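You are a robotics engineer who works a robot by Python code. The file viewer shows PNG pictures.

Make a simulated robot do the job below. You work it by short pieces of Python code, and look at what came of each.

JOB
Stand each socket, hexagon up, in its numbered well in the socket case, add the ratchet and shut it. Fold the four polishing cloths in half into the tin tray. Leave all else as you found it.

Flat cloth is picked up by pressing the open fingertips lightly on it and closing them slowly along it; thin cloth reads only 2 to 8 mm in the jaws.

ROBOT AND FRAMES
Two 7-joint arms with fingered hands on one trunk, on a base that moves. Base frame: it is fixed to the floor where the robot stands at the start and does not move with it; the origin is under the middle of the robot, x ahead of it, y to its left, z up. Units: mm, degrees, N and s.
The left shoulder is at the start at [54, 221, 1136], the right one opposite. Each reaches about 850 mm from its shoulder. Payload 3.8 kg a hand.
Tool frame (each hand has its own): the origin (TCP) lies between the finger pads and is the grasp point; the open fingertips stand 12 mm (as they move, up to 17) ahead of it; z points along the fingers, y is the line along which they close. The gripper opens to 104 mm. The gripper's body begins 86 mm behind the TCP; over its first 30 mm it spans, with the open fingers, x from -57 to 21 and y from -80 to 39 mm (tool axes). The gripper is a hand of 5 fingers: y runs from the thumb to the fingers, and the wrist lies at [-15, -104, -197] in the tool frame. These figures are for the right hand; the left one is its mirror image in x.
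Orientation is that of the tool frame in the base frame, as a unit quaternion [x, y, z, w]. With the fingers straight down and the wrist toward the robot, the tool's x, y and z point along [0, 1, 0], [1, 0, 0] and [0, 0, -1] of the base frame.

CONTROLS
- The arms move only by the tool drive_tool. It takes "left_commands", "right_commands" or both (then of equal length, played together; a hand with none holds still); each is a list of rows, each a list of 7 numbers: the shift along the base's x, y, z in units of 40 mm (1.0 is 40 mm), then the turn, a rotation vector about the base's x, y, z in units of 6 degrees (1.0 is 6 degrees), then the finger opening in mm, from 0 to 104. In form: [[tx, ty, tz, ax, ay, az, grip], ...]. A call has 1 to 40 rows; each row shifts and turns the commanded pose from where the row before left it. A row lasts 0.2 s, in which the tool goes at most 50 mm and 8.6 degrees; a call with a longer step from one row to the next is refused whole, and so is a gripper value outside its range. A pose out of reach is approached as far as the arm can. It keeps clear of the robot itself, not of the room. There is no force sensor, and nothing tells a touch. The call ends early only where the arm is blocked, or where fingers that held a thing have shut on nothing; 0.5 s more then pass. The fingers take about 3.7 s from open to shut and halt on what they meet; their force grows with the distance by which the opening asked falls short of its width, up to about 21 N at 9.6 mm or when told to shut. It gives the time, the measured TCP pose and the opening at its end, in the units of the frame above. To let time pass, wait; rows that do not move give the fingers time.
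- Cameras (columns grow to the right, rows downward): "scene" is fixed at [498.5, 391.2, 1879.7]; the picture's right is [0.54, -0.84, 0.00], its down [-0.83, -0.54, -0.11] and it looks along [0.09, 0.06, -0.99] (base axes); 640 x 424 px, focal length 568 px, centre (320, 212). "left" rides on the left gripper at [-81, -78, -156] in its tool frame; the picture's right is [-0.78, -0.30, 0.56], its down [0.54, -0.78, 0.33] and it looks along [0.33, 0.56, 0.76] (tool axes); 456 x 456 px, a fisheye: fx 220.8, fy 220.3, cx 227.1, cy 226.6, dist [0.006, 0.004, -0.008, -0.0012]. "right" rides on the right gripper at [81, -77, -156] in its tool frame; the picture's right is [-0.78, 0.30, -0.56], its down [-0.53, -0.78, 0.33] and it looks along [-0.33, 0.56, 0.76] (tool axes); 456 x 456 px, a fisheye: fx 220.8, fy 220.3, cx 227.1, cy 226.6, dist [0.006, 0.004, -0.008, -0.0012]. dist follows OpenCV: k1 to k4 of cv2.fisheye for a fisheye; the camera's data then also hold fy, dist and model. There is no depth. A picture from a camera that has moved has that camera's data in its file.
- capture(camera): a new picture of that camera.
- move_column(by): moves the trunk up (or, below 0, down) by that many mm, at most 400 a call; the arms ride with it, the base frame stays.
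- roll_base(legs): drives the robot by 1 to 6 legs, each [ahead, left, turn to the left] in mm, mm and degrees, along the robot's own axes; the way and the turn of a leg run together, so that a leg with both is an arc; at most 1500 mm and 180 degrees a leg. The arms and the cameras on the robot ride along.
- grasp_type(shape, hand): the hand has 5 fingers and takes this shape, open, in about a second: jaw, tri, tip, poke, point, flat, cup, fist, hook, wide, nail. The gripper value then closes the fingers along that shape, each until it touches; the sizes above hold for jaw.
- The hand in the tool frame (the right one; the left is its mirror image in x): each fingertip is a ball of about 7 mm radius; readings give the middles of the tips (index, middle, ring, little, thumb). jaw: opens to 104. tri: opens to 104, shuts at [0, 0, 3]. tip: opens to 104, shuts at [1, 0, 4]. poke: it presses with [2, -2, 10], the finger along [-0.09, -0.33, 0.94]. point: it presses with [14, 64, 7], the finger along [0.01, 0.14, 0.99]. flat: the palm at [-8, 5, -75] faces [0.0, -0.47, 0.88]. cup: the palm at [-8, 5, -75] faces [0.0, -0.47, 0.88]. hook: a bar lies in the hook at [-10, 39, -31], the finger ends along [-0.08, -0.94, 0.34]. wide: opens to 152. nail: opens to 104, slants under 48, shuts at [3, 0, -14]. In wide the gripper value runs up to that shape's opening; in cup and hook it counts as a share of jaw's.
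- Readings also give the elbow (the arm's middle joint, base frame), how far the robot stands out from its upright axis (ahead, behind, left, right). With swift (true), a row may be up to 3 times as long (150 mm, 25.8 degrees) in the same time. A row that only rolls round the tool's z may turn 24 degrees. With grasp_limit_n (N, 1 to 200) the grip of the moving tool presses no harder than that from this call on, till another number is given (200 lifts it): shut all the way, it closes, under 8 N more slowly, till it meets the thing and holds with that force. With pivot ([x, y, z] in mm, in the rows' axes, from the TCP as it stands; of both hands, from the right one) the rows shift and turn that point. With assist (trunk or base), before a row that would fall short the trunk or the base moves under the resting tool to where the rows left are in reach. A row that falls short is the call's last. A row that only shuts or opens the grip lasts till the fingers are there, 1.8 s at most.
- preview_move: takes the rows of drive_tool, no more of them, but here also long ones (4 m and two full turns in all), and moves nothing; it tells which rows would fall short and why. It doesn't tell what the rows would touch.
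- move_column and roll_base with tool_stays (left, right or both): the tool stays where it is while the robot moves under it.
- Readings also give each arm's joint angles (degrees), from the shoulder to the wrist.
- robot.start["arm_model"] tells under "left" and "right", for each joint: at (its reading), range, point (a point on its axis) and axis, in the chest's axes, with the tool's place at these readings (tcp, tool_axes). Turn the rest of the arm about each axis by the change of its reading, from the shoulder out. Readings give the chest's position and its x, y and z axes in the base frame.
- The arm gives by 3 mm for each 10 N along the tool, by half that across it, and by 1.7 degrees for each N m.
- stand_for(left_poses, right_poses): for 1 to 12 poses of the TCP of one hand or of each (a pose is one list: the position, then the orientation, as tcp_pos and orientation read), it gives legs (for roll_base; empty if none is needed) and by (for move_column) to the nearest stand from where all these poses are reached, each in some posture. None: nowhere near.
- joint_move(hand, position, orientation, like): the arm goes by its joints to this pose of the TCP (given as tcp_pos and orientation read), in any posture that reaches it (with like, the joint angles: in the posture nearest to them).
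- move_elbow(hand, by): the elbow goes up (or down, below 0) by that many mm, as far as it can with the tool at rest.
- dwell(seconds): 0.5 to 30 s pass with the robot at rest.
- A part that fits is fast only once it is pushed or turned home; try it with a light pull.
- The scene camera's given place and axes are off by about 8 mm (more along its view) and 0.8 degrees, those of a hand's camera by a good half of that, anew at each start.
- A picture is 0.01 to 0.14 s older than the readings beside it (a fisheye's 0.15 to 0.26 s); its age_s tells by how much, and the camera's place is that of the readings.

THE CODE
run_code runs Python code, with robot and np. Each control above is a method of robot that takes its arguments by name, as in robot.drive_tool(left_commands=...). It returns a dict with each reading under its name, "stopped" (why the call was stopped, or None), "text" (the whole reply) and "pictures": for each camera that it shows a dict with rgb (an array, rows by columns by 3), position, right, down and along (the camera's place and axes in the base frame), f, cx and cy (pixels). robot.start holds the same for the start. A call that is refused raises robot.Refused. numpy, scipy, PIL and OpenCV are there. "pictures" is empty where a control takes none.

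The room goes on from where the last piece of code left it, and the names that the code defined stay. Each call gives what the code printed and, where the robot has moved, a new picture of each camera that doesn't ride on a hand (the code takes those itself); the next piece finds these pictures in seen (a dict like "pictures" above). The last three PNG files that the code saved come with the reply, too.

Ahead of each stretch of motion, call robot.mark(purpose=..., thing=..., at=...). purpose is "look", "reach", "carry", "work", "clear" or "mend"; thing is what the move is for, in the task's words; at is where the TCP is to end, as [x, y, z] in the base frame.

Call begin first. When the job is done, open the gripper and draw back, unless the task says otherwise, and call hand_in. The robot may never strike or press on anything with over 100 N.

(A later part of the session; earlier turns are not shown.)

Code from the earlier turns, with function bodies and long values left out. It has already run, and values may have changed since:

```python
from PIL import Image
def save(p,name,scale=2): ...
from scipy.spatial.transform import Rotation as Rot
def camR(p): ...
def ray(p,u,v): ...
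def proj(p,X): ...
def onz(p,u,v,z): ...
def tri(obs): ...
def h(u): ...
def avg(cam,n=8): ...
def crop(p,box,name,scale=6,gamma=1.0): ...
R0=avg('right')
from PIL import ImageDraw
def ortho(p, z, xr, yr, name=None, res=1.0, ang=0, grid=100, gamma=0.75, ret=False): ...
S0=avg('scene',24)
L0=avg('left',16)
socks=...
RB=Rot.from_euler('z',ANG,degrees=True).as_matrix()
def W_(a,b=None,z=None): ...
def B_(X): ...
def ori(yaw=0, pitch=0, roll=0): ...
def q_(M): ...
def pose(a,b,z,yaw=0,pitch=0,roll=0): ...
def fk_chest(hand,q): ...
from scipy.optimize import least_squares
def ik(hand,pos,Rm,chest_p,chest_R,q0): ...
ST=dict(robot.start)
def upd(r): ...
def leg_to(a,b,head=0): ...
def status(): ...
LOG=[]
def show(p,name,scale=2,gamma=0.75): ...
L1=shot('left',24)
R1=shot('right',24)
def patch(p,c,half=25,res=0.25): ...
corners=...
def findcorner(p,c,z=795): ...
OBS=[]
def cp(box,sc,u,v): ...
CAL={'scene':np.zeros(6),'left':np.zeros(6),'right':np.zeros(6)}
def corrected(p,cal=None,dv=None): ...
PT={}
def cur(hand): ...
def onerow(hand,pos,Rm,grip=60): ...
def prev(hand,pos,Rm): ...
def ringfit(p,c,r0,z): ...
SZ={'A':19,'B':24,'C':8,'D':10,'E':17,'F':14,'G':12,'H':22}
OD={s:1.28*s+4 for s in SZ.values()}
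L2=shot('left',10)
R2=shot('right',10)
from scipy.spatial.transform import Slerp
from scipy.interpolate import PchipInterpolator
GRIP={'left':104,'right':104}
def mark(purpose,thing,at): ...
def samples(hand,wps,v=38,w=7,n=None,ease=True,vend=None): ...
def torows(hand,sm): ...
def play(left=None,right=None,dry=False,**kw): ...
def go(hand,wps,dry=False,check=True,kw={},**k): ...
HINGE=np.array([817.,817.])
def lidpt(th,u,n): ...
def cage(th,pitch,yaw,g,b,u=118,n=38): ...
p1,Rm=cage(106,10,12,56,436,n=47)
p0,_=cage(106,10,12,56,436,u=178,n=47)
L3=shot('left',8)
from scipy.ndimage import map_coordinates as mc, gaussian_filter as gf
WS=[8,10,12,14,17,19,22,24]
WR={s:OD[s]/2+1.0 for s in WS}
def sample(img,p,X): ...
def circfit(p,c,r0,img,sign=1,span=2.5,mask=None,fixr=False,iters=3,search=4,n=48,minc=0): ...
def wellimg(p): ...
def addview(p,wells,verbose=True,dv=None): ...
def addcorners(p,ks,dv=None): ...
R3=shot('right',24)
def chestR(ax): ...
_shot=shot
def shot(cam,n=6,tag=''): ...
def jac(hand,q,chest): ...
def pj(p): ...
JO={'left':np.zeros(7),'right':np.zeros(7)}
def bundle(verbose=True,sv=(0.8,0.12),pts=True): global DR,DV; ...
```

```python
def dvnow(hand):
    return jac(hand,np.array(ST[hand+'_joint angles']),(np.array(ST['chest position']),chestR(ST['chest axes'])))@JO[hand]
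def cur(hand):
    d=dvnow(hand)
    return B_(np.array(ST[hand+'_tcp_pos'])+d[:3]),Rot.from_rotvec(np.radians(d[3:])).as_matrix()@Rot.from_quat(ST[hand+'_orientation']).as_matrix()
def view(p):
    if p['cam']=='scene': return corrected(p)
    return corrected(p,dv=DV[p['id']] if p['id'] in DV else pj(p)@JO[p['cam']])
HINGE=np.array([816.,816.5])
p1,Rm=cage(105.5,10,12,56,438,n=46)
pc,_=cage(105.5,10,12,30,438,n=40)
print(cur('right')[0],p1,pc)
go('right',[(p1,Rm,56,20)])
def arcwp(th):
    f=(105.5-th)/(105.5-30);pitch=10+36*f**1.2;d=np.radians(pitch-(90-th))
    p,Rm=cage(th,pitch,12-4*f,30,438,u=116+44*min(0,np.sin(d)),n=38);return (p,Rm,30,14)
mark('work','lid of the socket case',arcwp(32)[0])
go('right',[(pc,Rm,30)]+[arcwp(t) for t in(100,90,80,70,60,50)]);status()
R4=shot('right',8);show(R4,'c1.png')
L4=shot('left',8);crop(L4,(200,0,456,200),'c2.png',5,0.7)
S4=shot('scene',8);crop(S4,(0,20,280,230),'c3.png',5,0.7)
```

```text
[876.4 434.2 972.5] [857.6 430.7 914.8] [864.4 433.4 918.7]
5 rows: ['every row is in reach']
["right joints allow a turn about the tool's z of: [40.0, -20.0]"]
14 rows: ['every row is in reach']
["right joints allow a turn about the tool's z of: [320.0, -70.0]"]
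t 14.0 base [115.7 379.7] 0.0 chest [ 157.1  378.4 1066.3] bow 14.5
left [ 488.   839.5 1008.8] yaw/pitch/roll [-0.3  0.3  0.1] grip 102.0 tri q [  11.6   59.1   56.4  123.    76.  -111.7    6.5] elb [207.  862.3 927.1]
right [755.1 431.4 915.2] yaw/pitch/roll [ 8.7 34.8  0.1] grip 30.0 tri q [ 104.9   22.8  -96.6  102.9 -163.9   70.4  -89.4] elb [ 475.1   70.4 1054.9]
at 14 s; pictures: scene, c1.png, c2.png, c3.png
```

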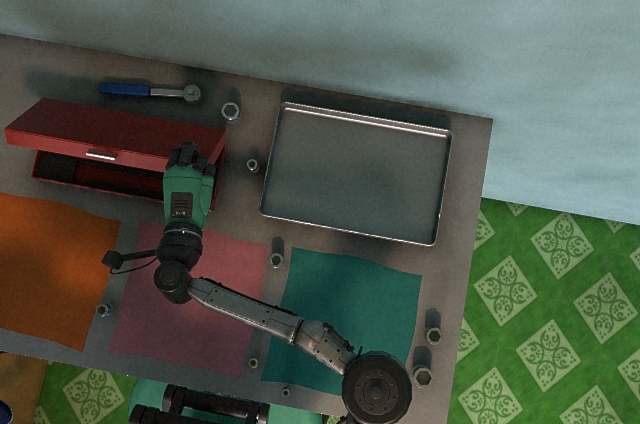

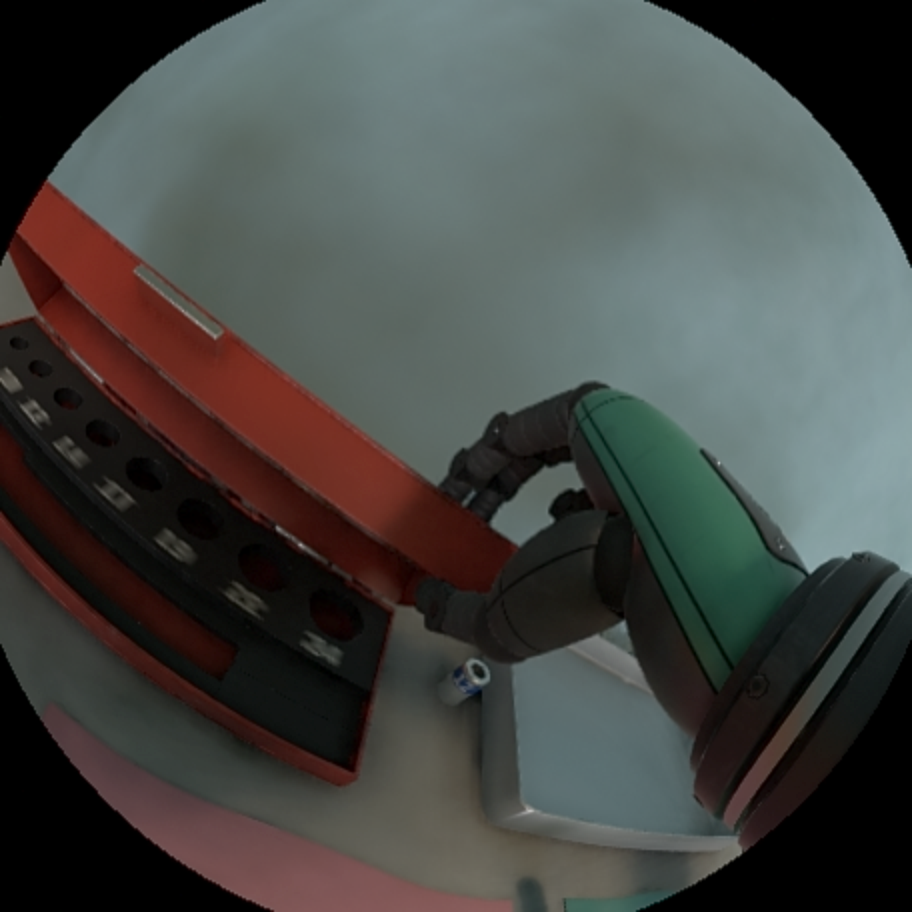

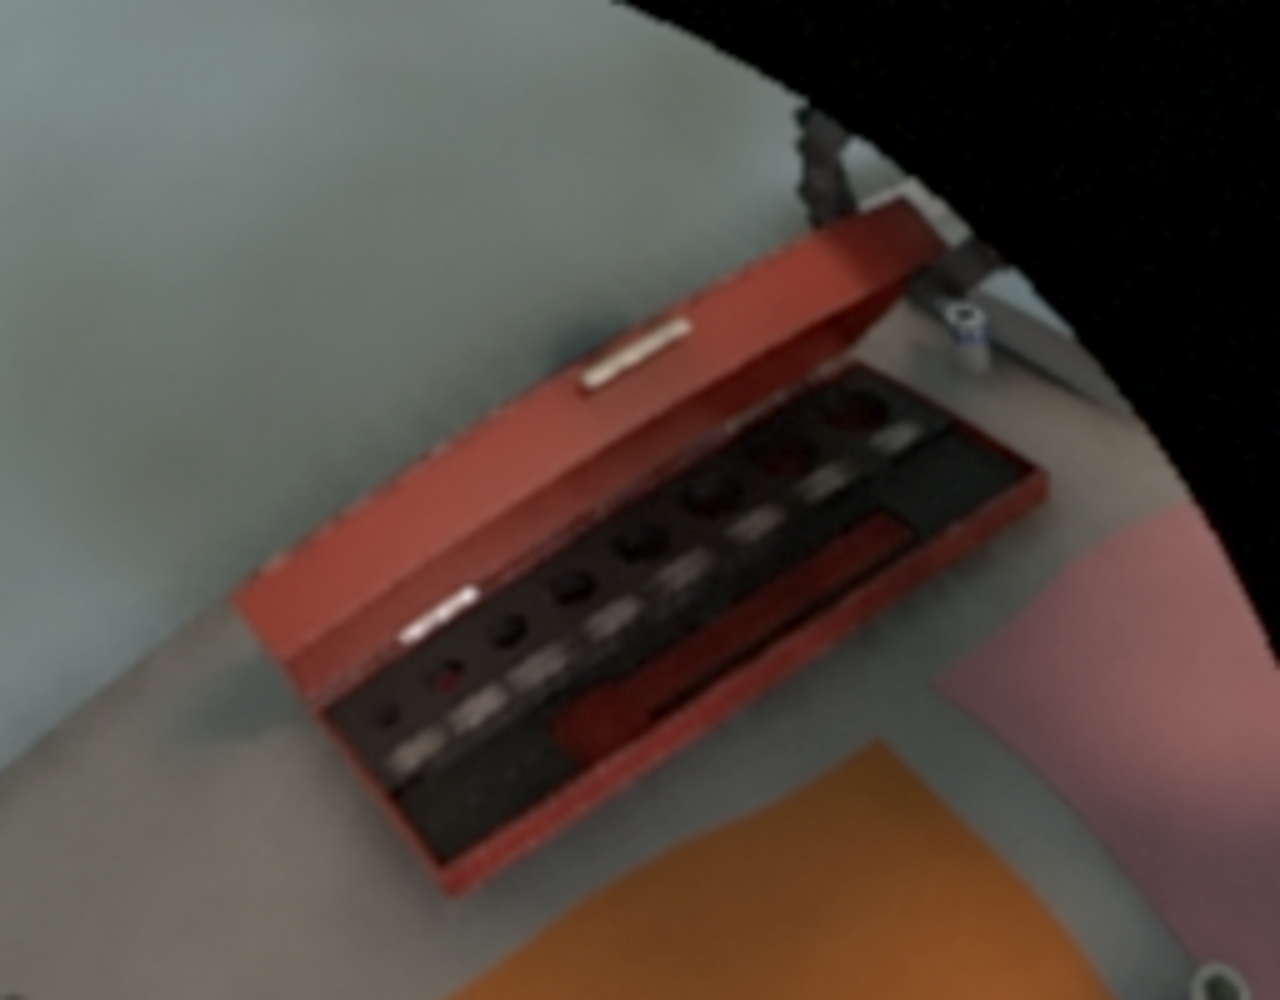

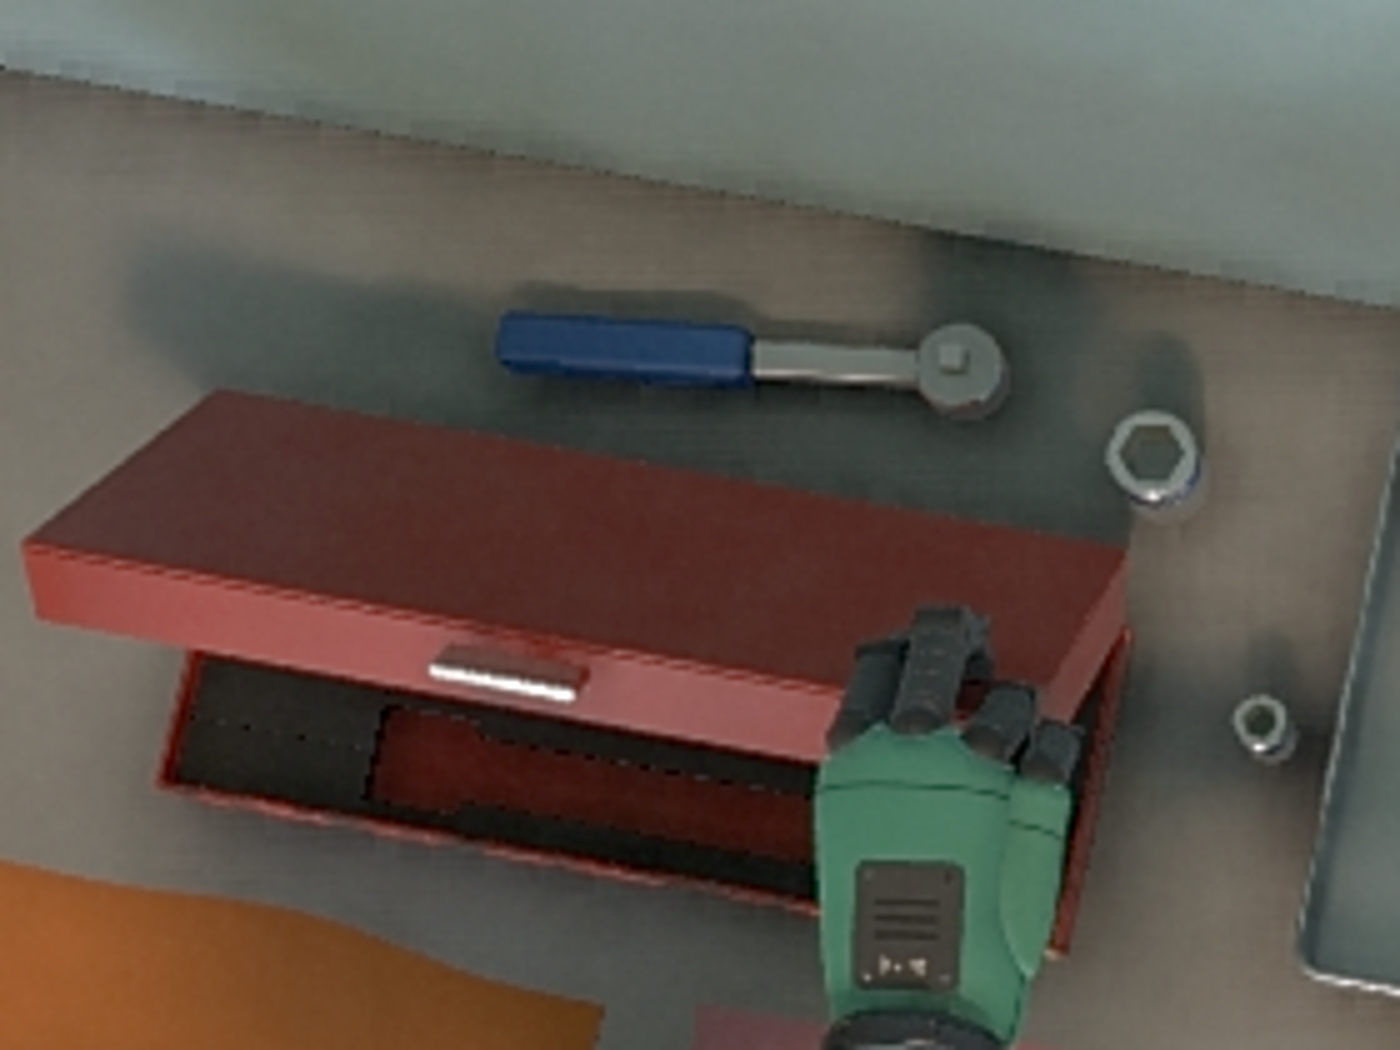

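```python
S4=shot('scene',16);Sv=view(S4)
bx=(0,20)
for k,(u,v,z) in {'handle end':(497,342,813),'handle/shaft':(752,356,813),'head c':(960,367,816),'head end':(1006,370,816),'square':(952,356,826),'hw1':(620,317,815),'hw2':(620,380,806),'head w1':(960,322,816),'head w2':(960,410,816),'H':(1152,455,835),'G':(1258,718,835)}.items():
    print(k,B_(onz(Sv,*cp(bx,5,u,v),z)))
Lv=view(L4);Rv=view(R4)
for nm,ob in {'outer TL':[(Sv,*cp(bx,5,22,543)),(Lv,*cp((200,0),5,232,598))],'inner TL':[(Sv,*cp(bx,5,38,616)),(Lv,*cp((200,0),5,285,665))],
  'tab L':[(Sv,*cp(bx,5,431,667)),(Lv,*cp((200,0),5,583,384)),(Rv,h(137),h(268))],'tab R':[(Sv,*cp(bx,5,576,692)),(Lv,*cp((200,0),5,689,324)),(Rv,h(220),h(335))]}.items():
    X,e=tri(ob);X=B_(X);d=X[[0,2]]-(HINGE+[-(X[1]-405)*0.008,0]);print(nm,X,e,np.hypot(*d),np.degrees(np.arctan2(d[1],-d[0])))
for k in('l_ol','l_il','tab_l','tab_r'):
    X=PT[k];d=X[[0,2]]-(HINGE+[-(X[1]-405)*0.008,0]);print(k,np.hypot(*d),np.degrees(np.arctan2(d[1],-d[0])))
p,Rm=cur('right')
for t in ST['right_fingertips']:
    X=p+B_(Rm@np.array(t));d=X[[0,2]]-HINGE
    for th in(50,):
        print(t,X,'u,n',d@[-np.cos(np.radians(th)),np.sin(np.radians(th))],d@[np.sin(np.radians(th)),np.cos(np.radians(th))])
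crop(R4,(180,190,320,340),'c1.png',8,0.55)
```

```text
handle end [879.7 670.1 813. ]
handle/shaft [892.6 571.5 813. ]
head c [902.4 490.6 816. ]
head end [904.5 472.9 816. ]
square [903.2 491.4 826. ]
hw1 [897.7 624.5 815. ]
hw2 [875.6 622.6 806. ]
head w1 [919.9 494.4 816. ]
head w2 [885.8 486.9 816. ]
H [877.1 406.3 835. ]
G [786.3 346.7 835. ]
outer TL [749.3 755.  935.2] [0.3, 0.3] 134.7862528331095 61.708534672709945
inner TL [728.1 755.5 913.7] [0.6, 0.6] 129.1903411638278 48.81875331855734
tab L [734.3 605.9 936.7] [1.2, 1.9, 1.8] 144.47088382560753 56.33028825942137
tab R [734.3 555.4 936.9] [0.9, 1.4, 1.7] 144.85386010670774 56.22170952625403
l_ol 136.2182290086275 117.89362178186308
l_il 133.4731444614814 105.23304984177238
tab_l 148.46214234353909 112.1086198806268
tab_r 148.92077342352283 112.29072052034259
[7.9, 21.8, 5.1] [772.3 444.8 924.1] u,n 110.51850242720015 35.67726426528624
[-9.4, 22.0, 3.7] [774.4 427.6 925.3] u,n 110.1006375471174 38.02088049724258
[-24.9, -6.7, -55.9] [720.  403.2 958. ] u,n 170.06915644168686 17.39753164525986
[-35.9, -7.9, -62.0] [717.3 391.6 962.3] u,n 175.08172088964798 18.09549295786959
[0.1, -24.0, 3.2] [735.2 431.2 899.6] u,n 115.61714514270054 -8.489943745751388
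at 14 s; pictures: c1.png
```

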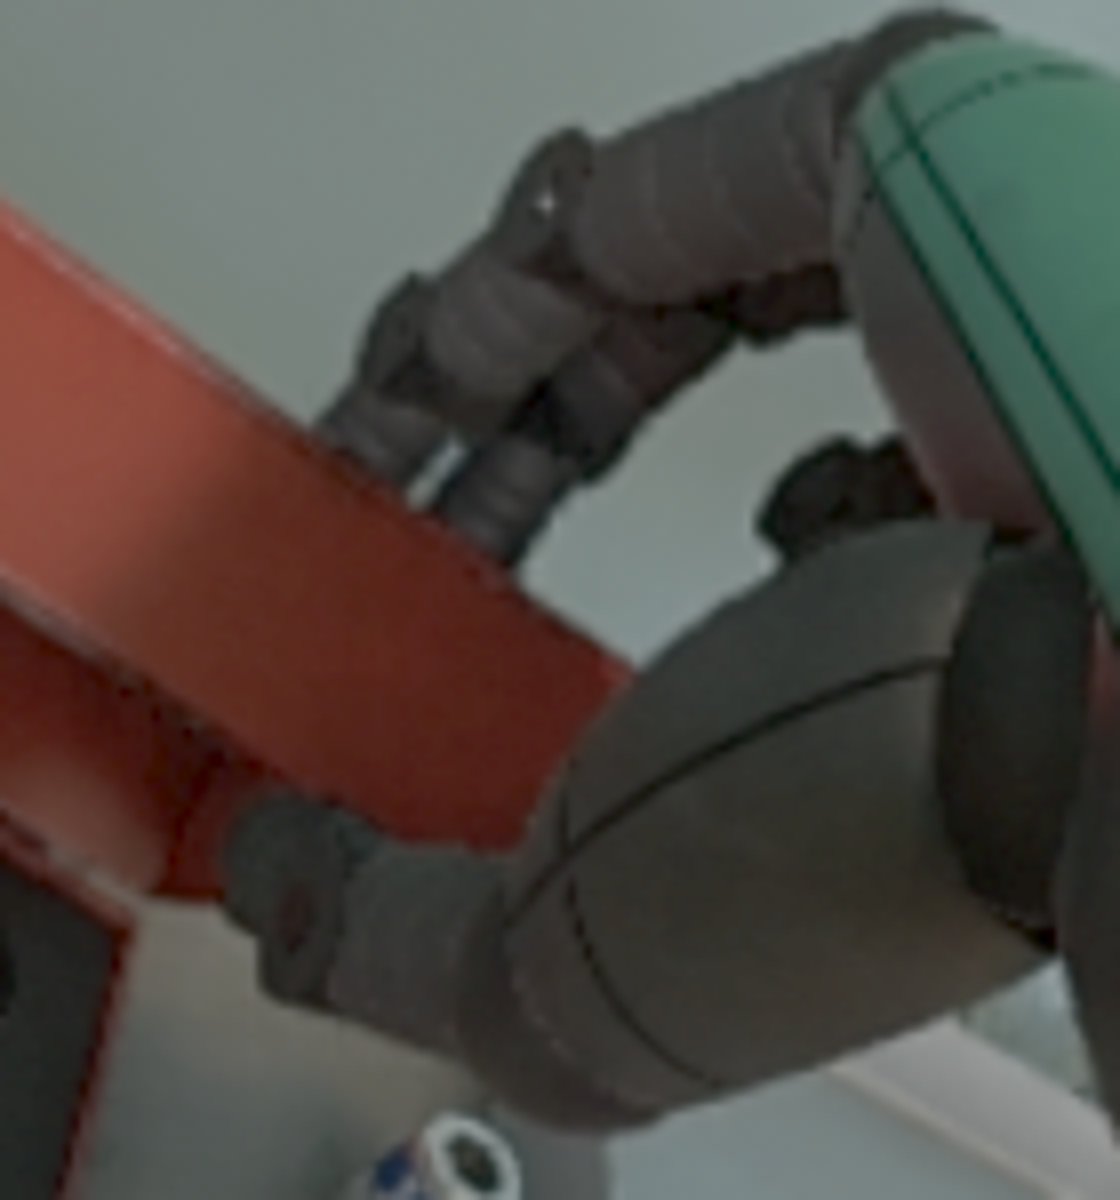

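```python
for y,pi in((40,0),(30,0),(40,5)): print('H',y,pi,prev('right',(877,406,830),ori(y,pi)))
for y,pi in((7,0),(7,5)): print('ratchet',prev('left',(890,588,812),ori(y,pi)))
for y in(-90,-70,70,90): print('setdown',y,prev('left',(760,860,812),ori(y,0)))
print('w22',prev('right',(782,493,830),ori(20,0)))
print('w19',prev('right',(782,540,830),ori(25,0)))
print('w8',prev('left',(780,730,830),ori(0,0)))
print('C left',prev('left',(392,203,830),ori(-60,0)))
print('D left',prev('left',(433,271,830),ori(-50,0)))
print('B right',prev('right',(464,-34,830),ori(0,0)))
```

```text
H 40 0 right hand would fall short: row 1 (row 1: joint 7 at its end (1 is at the shoulder); short by 27.0 mm and 8.0 degrees; the last pose is in reach with the trunk moved by -50.0 mm; with assist the robot looks for a place from which the rows are in reach)
H 30 0 right hand would fall short: row 1 (row 1: joint 7 at its end (1 is at the shoulder); short by 11.0 mm and 3.0 degrees; the last pose is in reach with the trunk moved by -50.0 mm; with assist the robot looks for a place from which the rows are in reach)
H 40 5 right hand would fall short: row 1 (row 1: joint 7 at its end (1 is at the shoulder); short by 22.0 mm and 6.0 degrees; another posture of the arm reaches the last pose; with assist the robot looks for a place from which the rows are in reach)
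ratchet every row is in reach
ratchet every row is in reach
setdown -90 left hand would fall short: row 1 (row 1: the arm is stretched; short by 55.0 mm and 14.0 degrees; no clear posture reaches the last pose from here; it does with the base 100.0 mm ahead and 0.0 to the left and the trunk moved by -150.0; it does with the tool turned by [28.0, -12.0, 0.0] degrees about the base axes; with assist the robot looks for a place from which the rows are in reach)
setdown -70 left hand would fall short: row 1 (row 1: the arm is stretched; short by 30.0 mm and 6.0 degrees; the last pose is in reach with the trunk moved by -100.0 mm; with assist the robot looks for a place from which the rows are in reach)
setdown 70 every row is in reach
setdown 90 every row is in reach
w22 every row is in reach
w19 every row is in reach
w8 every row is in reach
C left left hand would fall short: row 1 (row 1: joint 4 at its end (1 is at the shoulder); short by 527.0 mm and 47.0 degrees; another posture of the arm reaches the last pose; with assist the robot looks for a place from which the rows are in reach)
D left left hand would fall short: row 1 (row 1: joint 4 at its end (1 is at the shoulder); short by 451.0 mm and 37.0 degrees; another posture of the arm reaches the last pose; with assist the robot looks for a place from which the rows are in reach)
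B right right hand would fall short: row 1 (row 1: joint 4 at its end (1 is at the shoulder); short by 250.0 mm and 16.0 degrees; another posture of the arm reaches the last pose; with assist the robot looks for a place from which the rows are in reach)
at 14 s; pictures: scene
```

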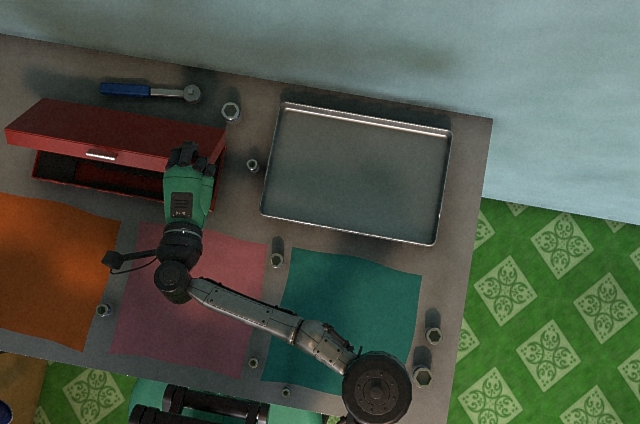

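```python
p,Rm=cur('right')
wps=[(p+[0,-2,0],Rm,48),((756,380,919),ori(9,33),48,25),((822,374,912),ori(15,14),48),((877,404,866),ori(19,0),48,25)]
go('right',wps+[((877,406,830),ori(19,0),48)],dry=True)
mark('reach','socket 22',(877,406,830))
go('right',wps);status()
R5=shot('right',20);show(R5,'c1.png');crop(R5,(150,200,330,380),'c2.png',7,0.6)
L5=shot('left',6);crop(L5,(200,0,456,200),'c3.png',4,0.7)
```

```text
13 rows: ['every row is in reach']
12 rows: ['every row is in reach']
["right joints allow a turn about the tool's z of: [20.0, 0.0]"]
t 17.3 base [115.8 379.8] 0.0 chest [ 157.2  378.7 1066.3] bow 14.5
left [ 488.1  839.7 1008.7] yaw/pitch/roll [-0.3  0.3  0.1] grip 102.0 tri q [  11.6   59.2   56.4  123.    76.  -111.7    6.5] elb [207.  862.3 927.1]
right [878.8 402.  865.8] yaw/pitch/roll [18.8 -0.  -0.3] grip 48.3 tri q [ 104.7   -8.9  -87.4   18.5  -98.7   54.5 -169.8] elb [ 478.8  231.5 1058.9]
at 17 s; pictures: scene, c1.png, c2.png, c3.png
```

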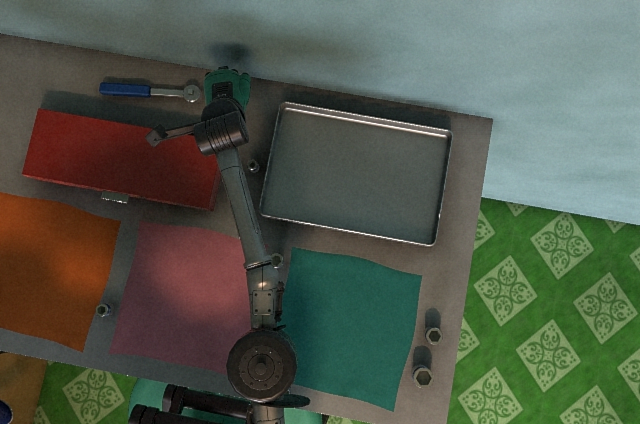

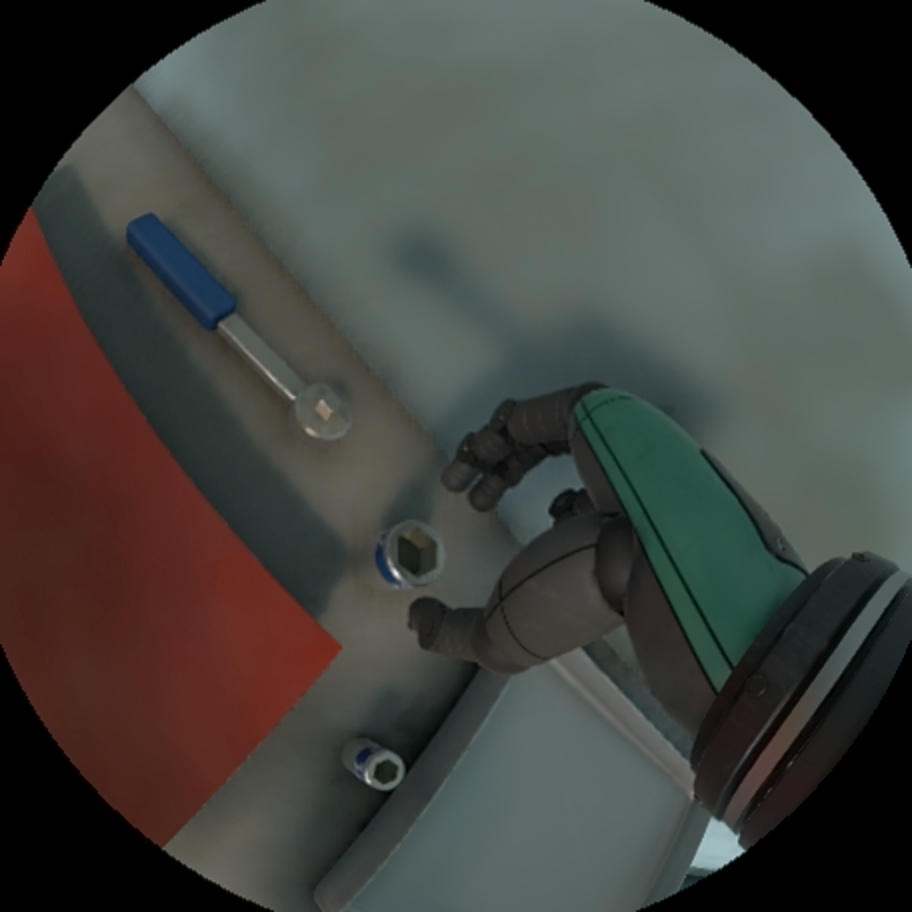

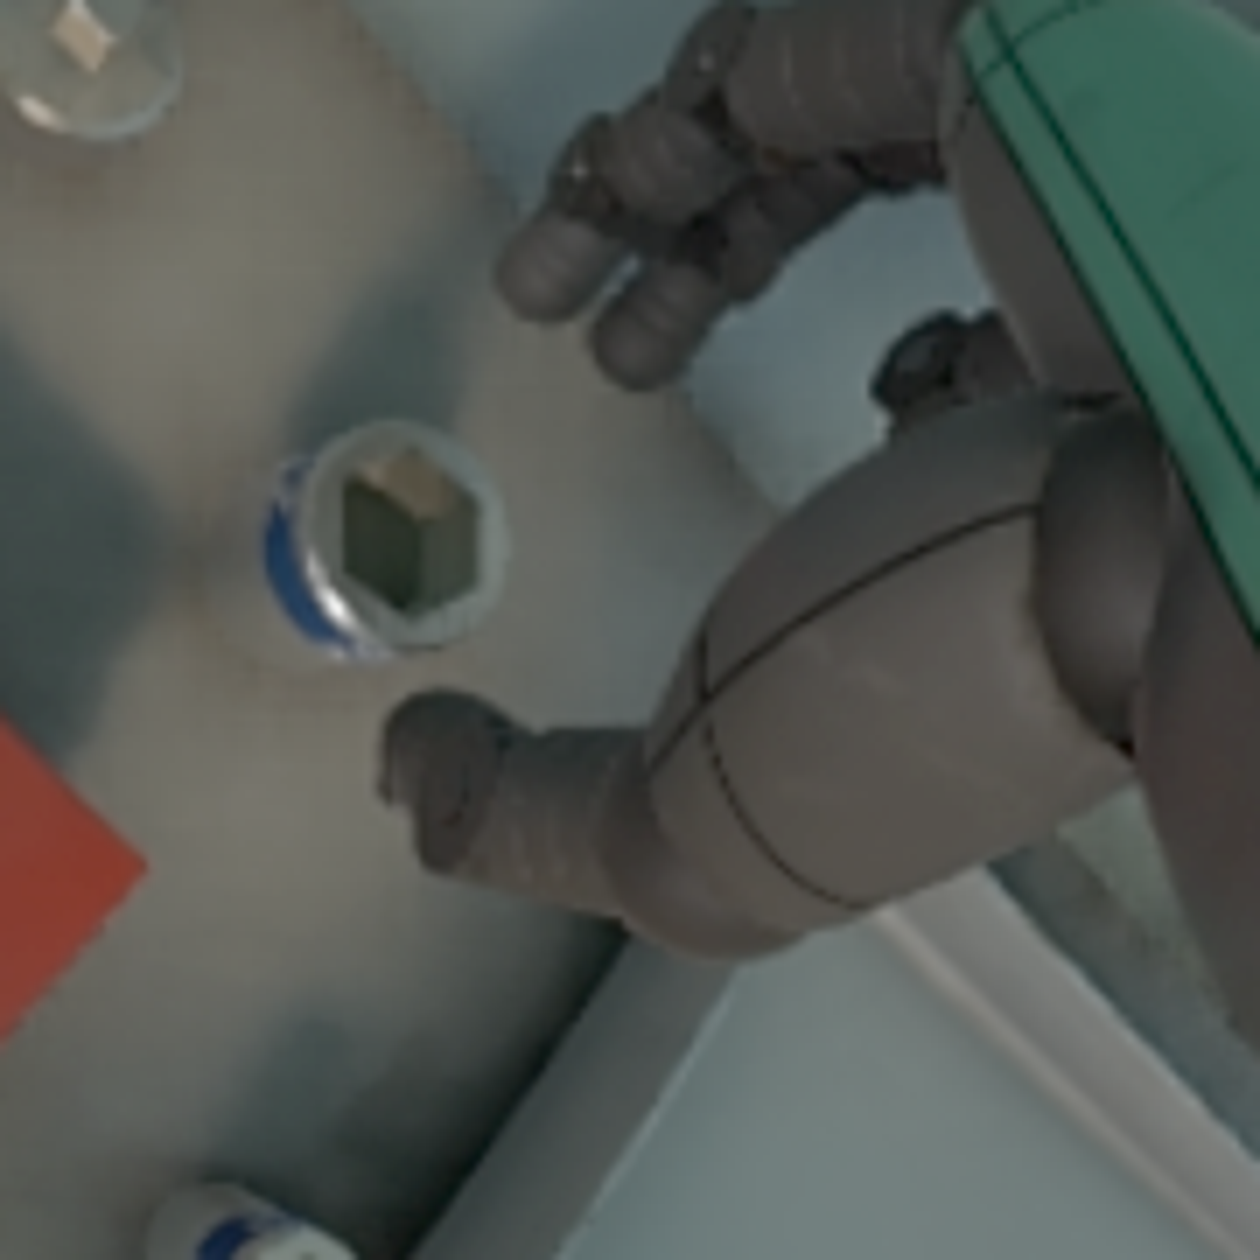

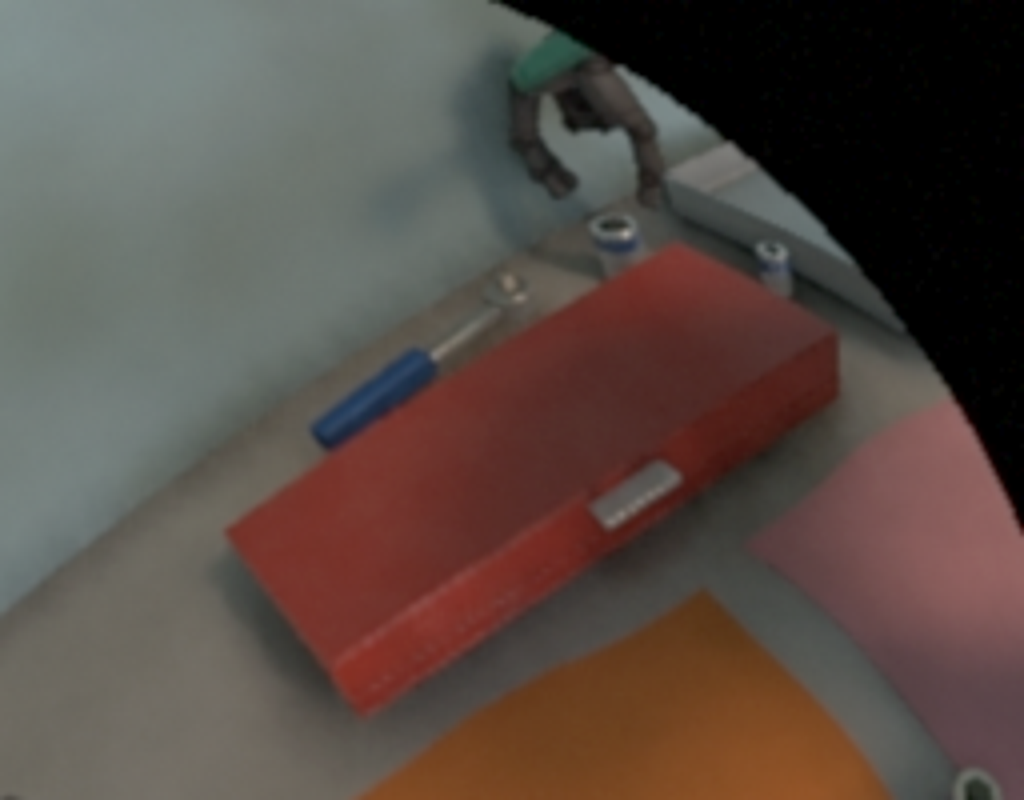

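```python
from scipy.optimize import minimize
def gray(p): return np.minimum(p['rgb'].astype(float).mean(-1),140)
def hexfit(p,c,AF,search=4,mask=None,fixAF=False,ang0=None):
    g=np.log(gray(p)+8)*40;c=np.array(c,float)
    k=np.repeat(np.arange(6),7);t=np.tile(np.linspace(-.38,.38,7),6)
    def pts(x,off):
        an=x[2]+k*np.pi/3;N=np.stack([np.cos(an),np.sin(an)],-1);T=np.stack([-np.sin(an),np.cos(an)],-1)
        Pp=x[:2]+N*(x[3]/2+off)+T*(t*x[3]*0.577)[:,None];return np.c_[Pp,np.full(len(Pp),c[2])]
    d=np.linalg.norm(B_(p['position'])-c)/p['f']*0.8
    def f(x):
        e=np.clip(sample(g,p,pts(x,d))-sample(g,p,pts(x,-d)),-8,25)
        if mask is not None:
            Pp=pts(x,0);e=e[mask(Pp)]
        return -e.mean()
    gs=np.arange(-search,search+.1,1.)
    st=min([np.array([c[0]+i,c[1]+j,a,AF]) for i in gs for j in gs for a in (np.arange(0,np.pi/3-.01,np.pi/18) if ang0 is None else [ang0])],key=f)
    ff=(lambda x:f(np.r_[x[:3],AF])) if fixAF else f
    r=minimize(ff,st,method='Nelder-Mead',options={'initial_simplex':[st]+[st+v for v in np.diag([.5,.5,.08,.5])],'xatol':.01,'fatol':1e-3})
    return np.array([r.x[0],r.x[1],c[2]]),r.x[2],r.x[3],-r.fun
def overlay(p,center,curves,name=None,half=40,scale=8,gamma=0.6):
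    u,v=np.round(proj(p,W_(center))).astype(int);u0,v0=u-half,v-half
    pad=np.pad(p['rgb'],((200,200),(200,200),(0,0)))
    a=(255*(pad[v0+200:v0+200+2*half,u0+200:u0+200+2*half]/255.)**gamma).astype(np.uint8)
    im=Image.fromarray(a).resize((2*half*scale,2*half*scale),Image.BICUBIC);d=ImageDraw.Draw(im)
    for X,col in curves:
        for x,y in np.atleast_2d(proj(p,W_(X))):
            x=(x-u0+.5)*scale;y=(y-v0+.5)*scale;d.ellipse([x-1,y-1,x+1,y+1],fill=col)
    if name: im.save(name)
    return im
def circ(c,r,n=40):
    th=np.linspace(0,2*np.pi,n,endpoint=False);return np.array(c)+np.stack([r*np.cos(th),r*np.sin(th),0*th],-1)
def hexa(c,an,AF): return np.array(c)+np.array([[AF*.57735*np.cos(an+np.pi/6+i*np.pi/3),AF*.57735*np.sin(an+np.pi/6+i*np.pi/3),0] for i in range(6)])
def montage(ims,name,cols=None):
    cols=cols or len(ims);w=max(i.width for i in ims);hh=max(i.height for i in ims)
    Wm=Image.new('RGB',(w*cols,hh*((len(ims)+cols-1)//cols)))
    for i,im in enumerate(ims): Wm.paste(im,((i%cols)*w,(i//cols)*hh))
    Wm.save(name)
def addsock(p,k,c=None,verbose=True,**kw):
    q=view(p);c=PT['k'+k] if c is None else c
    o=hexfit(q,c,SZ[k]+.4,**kw)
    if verbose: print(k,p['id'],p['cam'],o[0],np.round(o[1:],2))
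    OBS[:]=[x for x in OBS if not(x[0]==p['id'] and x[1]=='k'+k)]
    OBS.append((p['id'],'k'+k,*proj(q,W_(o[0])),0.25));return o
for k in 'ABCDEFGH':
    c=B_(onz(view(S0),*socks[k],835));o=addsock(S4 if k=='H' else S0,k,c);PT['k'+k]=o[0]
addsock(R5,'H');addsock(R5,'G');addsock(R3,'G');addsock(R2,'G');addsock(R1,'G');addsock(R2,'E');addsock(L0,'E');addsock(R1,'F');addsock(L1,'F');addsock(L2,'F')
for k in 'AB': addsock(R0,k);addsock(L0,k);addsock(R2,k)
addsock(L0,'C');addsock(L0,'D');addsock(R1,'D');addsock(R2,'D')
bundle(pts=False)
print({k:np.round(PT['k'+k],1).tolist() for k in SZ},PT['w22'],PT['p_fl'])
Rv=view(R5);c=PT['kH'];o=hexfit(Rv,c,22.4)
montage([overlay(Rv,c,[(circ(c,16),'yellow'),(hexa(*o[:3]),'red'),(circ([c[0],c[1],801.5],16),'cyan')],half=35,scale=10)],'c1.png')
crop(R5,(50,95,190,235),'c2.png',9,0.6)
```

```text
A 0 scene [541.1 -38.  835. ] [ 0.2 18.2 23.5]
B 0 scene [465.5 -31.3 835. ] [ 0.2 24.1 23.2]
C 0 scene [393.8 203.4 835. ] [ 0.4  7.9 25. ]
D 0 scene [433.8 271.1 835. ] [ 0.3  9.6 24.9]
E 0 scene [619.3 266.3 835. ] [ 1.  15.7 24.7]
F 0 scene [472.1 558.9 835. ] [ 0.8 14.  24.1]
G 0 scene [784.9 345.6 835. ] [ 0.9 12.1 24.1]
H 14 scene [877.6 407.1 835. ] [ 0.2 21.4 25. ]
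H 15 right [878.2 403.8 835. ] [ 0.2 21.6 18.7]
G 15 right [785.7 347.  835. ] [ 0.1 11.6 25. ]
G 10 right [784.9 346.6 835. ] [ 0.  12.4 25. ]
G 7 right [784.5 346.7 835. ] [-0.2  9.1 24.9]
G 4 right [784.6 347.1 835. ] [ 0.3  9.6 24.8]
E 7 right [618.4 264.6 835. ] [ 0.9 16.5 24.1]
E 1 left [620.6 267.3 835. ] [ 0.9 14.3 22. ]
F 4 right [472.  558.3 835. ] [ 0.9 13.9 23.6]
F 3 left [471.7 558.3 835. ] [-0.1 12.5 24.7]
F 6 left [471.  558.3 835. ] [ 0.9 12.5 22.6]
A 2 right [541.7 -36.4 835. ] [ 0.2 18.8 22.3]
A 1 left [542.5 -38.4 835. ] [ 0.3 17.  16.6]
A 7 right [539.4 -44.2 835. ] [ 0.2 16.9 23.1]
B 2 right [466.  -28.7 835. ] [ 0.2 24.2 19.9]
B 1 left [467.3 -33.4 835. ] [ 0.2 23.5 16.2]
B 7 right [461.6 -41.7 835. ] [ 1.4 23.7 21.5]
C 1 left [393.3 204.8 835. ] [ 0.2  5.7 25. ]
D 1 left [431.9 271.1 835. ] [ 0.4  7.9 24.1]
D 4 right [433.5 272.2 835. ] [ 0.5  9.5 25. ]
D 7 right [432.1 272.3 835. ] [ 0.9  9.9 25. ]
scene [ 1.43  8.49  9.02  0.32 -0.8  -0.53] 
left [-0.7  -3.41  3.62 -0.39 -0.07 -0.3 ] [-0.08 -0.21  0.02 -0.31 -0.18 -0.07  0.22]
right [ 0.81 -1.65  0.15  0.01  0.14  0.02] [ 0.2  -0.18  0.    0.19  0.41  0.05  0.01]
0 scene rms 0.24 []
1 left rms 0.16 [ 0.56  2.5  -0.05 -0.26  0.29  0.64] res [-0.03  0.24  1.37  0.04 -0.01  0.02] []
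2 right rms 0.07 [-1.78  3.31  1.45  0.09  0.12  0.51] res [-0.32 -0.36  0.22 -0.02  0.03  0.04] []
3 left rms 0.3 [-0.94  2.06 -1.39 -0.45  0.14  0.64] res [-0.62 -0.25  0.03 -0.05 -0.03  0.02] [('l_il', [1.9, 0.4])]
4 right rms 0.2 [-3.48  1.82  1.59  0.06  0.13  0.52] res [-0.74 -1.01  0.36 -0.    0.    0.05] []
7 right rms 0.11 [-1.74  3.24 -1.07 -0.03  0.11  0.53] res [ 1.16  0.82 -1.8  -0.02 -0.06  0.11] []
10 right rms 0.15 [-2.36  4.67  2.16  0.32  0.11  0.15] res [-0.13  0.26  0.17  0.06  0.04 -0.26] []
6 left rms 0.12 [ 1.11  1.5  -3.06 -0.48  0.27  0.53] res [ 1.15 -0.06 -1.42  0.01  0.06  0.01] []
14 scene rms 0.18 []
15 right rms 0.09 [-1.63  5.02  2.93  0.35  0.04  0.35] res [-0.16  0.29  0.55 -0.    0.01 -0.02] []
{'A': [542.0, -37.2, 838.0], 'B': [467.0, -30.0, 840.9], 'C': [393.2, 203.7, 828.0], 'D': [433.1, 271.1, 832.5], 'E': [619.8, 266.5, 837.2], 'F': [472.4, 558.5, 834.8], 'G': [786.2, 346.3, 833.0], 'H': [876.5, 406.0, 840.1]} [782.5 493.  817. ] [644.6 539.2 802.1]
at 17 s; pictures: c1.png, c2.png
```

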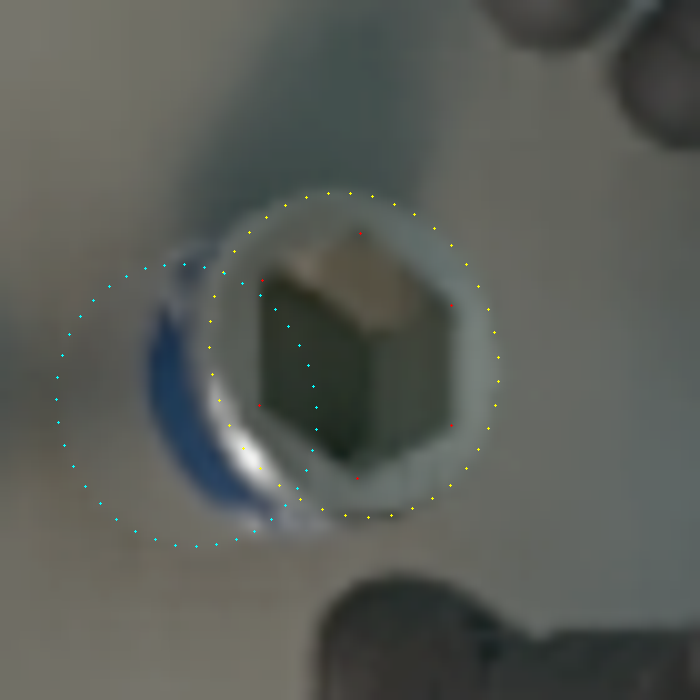

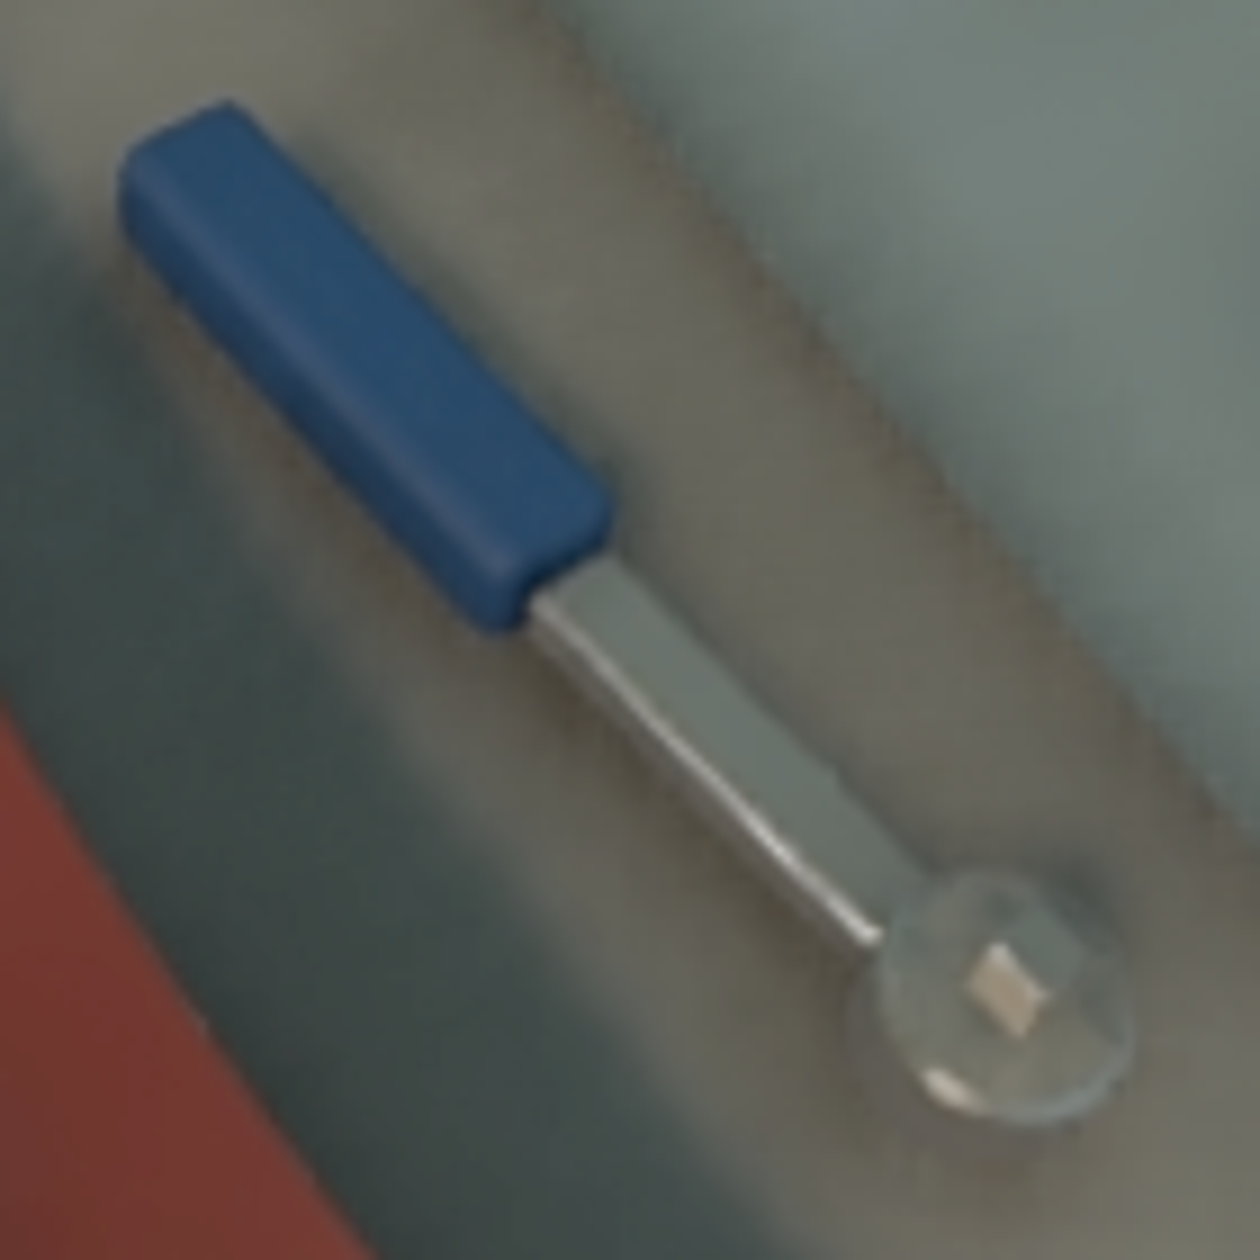

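```python
c=PT['kH'].copy()
mark('reach','socket 22',(c[0],c[1],833.5))
go('right',[((c[0],c[1],833.5),ori(19,0),42,14)]);status();print(cur('right')[0])
R6=shot('right',16)
def grip(hand,g,lim=None,rows=1):
    kw={} if lim is None else {'grasp_limit_n':lim}
    r=upd(robot.drive_tool(**{hand+'_commands':[[0,0,0,0,0,0,g]]*rows},**kw));GRIP[hand]=g
    print('grip',ST[hand+'_grip_width'],ST[hand+'_fingertips'],'t',ST['time']);return r
def truetool(p):
    d=DV[p['id']] if p['id'] in DV else pj(p)@JO[p['cam']]
    return B_(p['tcp']+d[:3]),RB.T@Rot.from_rotvec(np.radians(d[3:])).as_matrix()@p['Rt']
def tipcurves(p):
    t,Rm=truetool(p);q=view(p);out=[]
    for i in(0,1,4):
        X=t+Rm@p['tips'][i];d=X-B_(q['position']);d/=np.linalg.norm(d);e1=np.cross(d,[0,0,1]);e1/=np.linalg.norm(e1);e2=np.cross(d,e1)
        th=np.linspace(0,2*np.pi,20);out.append((X+7*(np.cos(th)[:,None]*e1+np.sin(th)[:,None]*e2),'lime'))
    return out
Rv=view(R6);o=hexfit(Rv,c,22.4);print(o)
im1=overlay(Rv,c,[(circ(c,16),'yellow'),(hexa(*o[:3]),'red'),(circ([c[0],c[1],801.5],16),'cyan')]+tipcurves(R6),half=45,scale=8)
im1.save('c1.png')
```

```text
4 rows: ['every row is in reach']
["right joints allow a turn about the tool's z of: [20.0, 0.0]"]
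t 18.5 base [115.7 379.7] 0.0 chest [ 157.3  378.6 1066.3] bow 14.5
left [ 488.2  839.7 1008.6] yaw/pitch/roll [-0.3  0.3  0.1] grip 102.0 tri q [  11.6   59.1   56.4  123.    76.  -111.7    6.5] elb [207.  862.3 927.1]
right [878.2 401.4 830.9] yaw/pitch/roll [18.8  0.1 -0.3] grip 42.0 tri q [ 101.5   -8.3  -88.6   19.5  -99.8   51.3 -168.6] elb [ 479.6  227.7 1042.1]
[876.9 406.1 833.3]
(array([876.8, 404.5, 840.1]), np.float64(0.17932514455987972), np.float64(21.57493417976133), np.float64(11.844756767860726))
at 18 s; pictures: scene, c1.png
```

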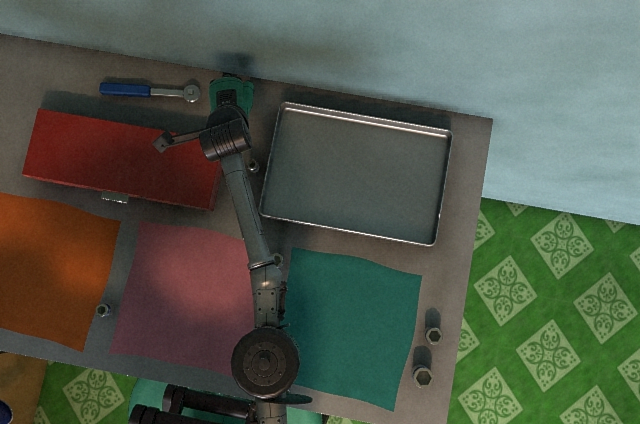

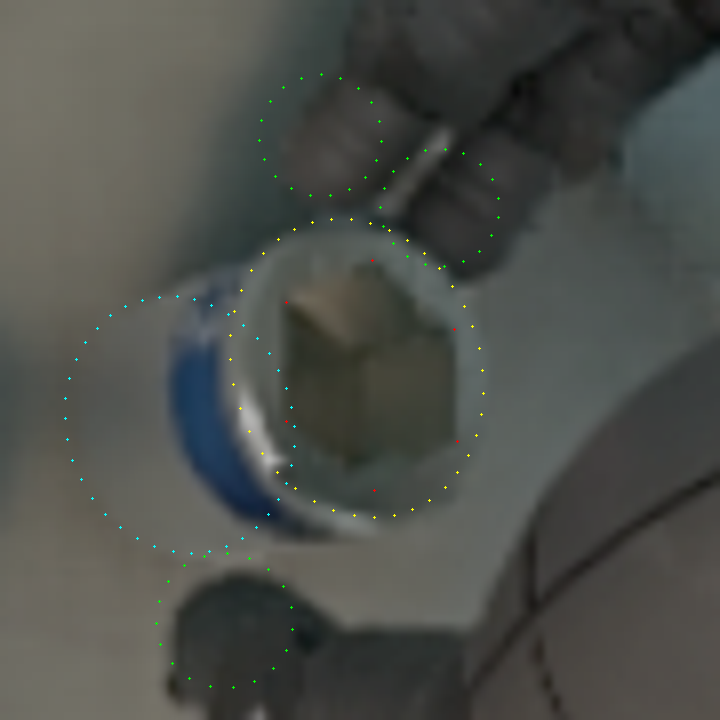

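```python
LOG[1]['tips']=np.array(robot.start['left_fingertips']);LOG[2]['tips']=np.array(robot.start['right_fingertips'])
ims=[];info=[]
for p in (R2,R3,R5,L2):
    t,Rm=truetool(p);tc=tipcurves(p)
    for j,i in enumerate((0,1,4)):
        X=t+Rm@p['tips'][i];uv=proj(view(p),W_(X))
        im=overlay(view(p),X,[tc[j]],half=16,scale=10,gamma=0.5);ImageDraw.Draw(im).text((3,3),f"{p['id']} {i}",fill='yellow');ims.append(im)
        info.append((p['id'],i,np.round(uv).astype(int)-16));print(p['id'],i,p['tips'][i],(uv-(np.round(uv)-16)+.5)*10)
montage(ims,'c1.png',3)
```

```text
7 0 [ 8.6 57.7  3.9] [167.7 169.8]
7 1 [-9.5 58.4  3.7] [165.6 161.2]
7 4 [ -0.3 -59.4   2.5] [169.2 164.6]
10 0 [ 9.3 35.1  4. ] [162.1 169.8]
10 1 [-9.3 35.4  4.4] [169.7 168.8]
10 4 [ -0.4 -35.6   3.2] [161.4 167.6]
15 0 [ 7.7 30.9  3.7] [162.7 167.4]
15 1 [-7.8 31.6  3.7] [161.  165.1]
15 4 [  0.  -32.4   2.9] [160.4 164.4]
6 0 [-8.6 58.3  2.7] [164.3 162.2]
6 1 [ 9.2 59.4  4. ] [164.5 165. ]
6 4 [ -0.2 -59.9   2.1] [167.  160.9]
at 18 s; pictures: c1.png
```

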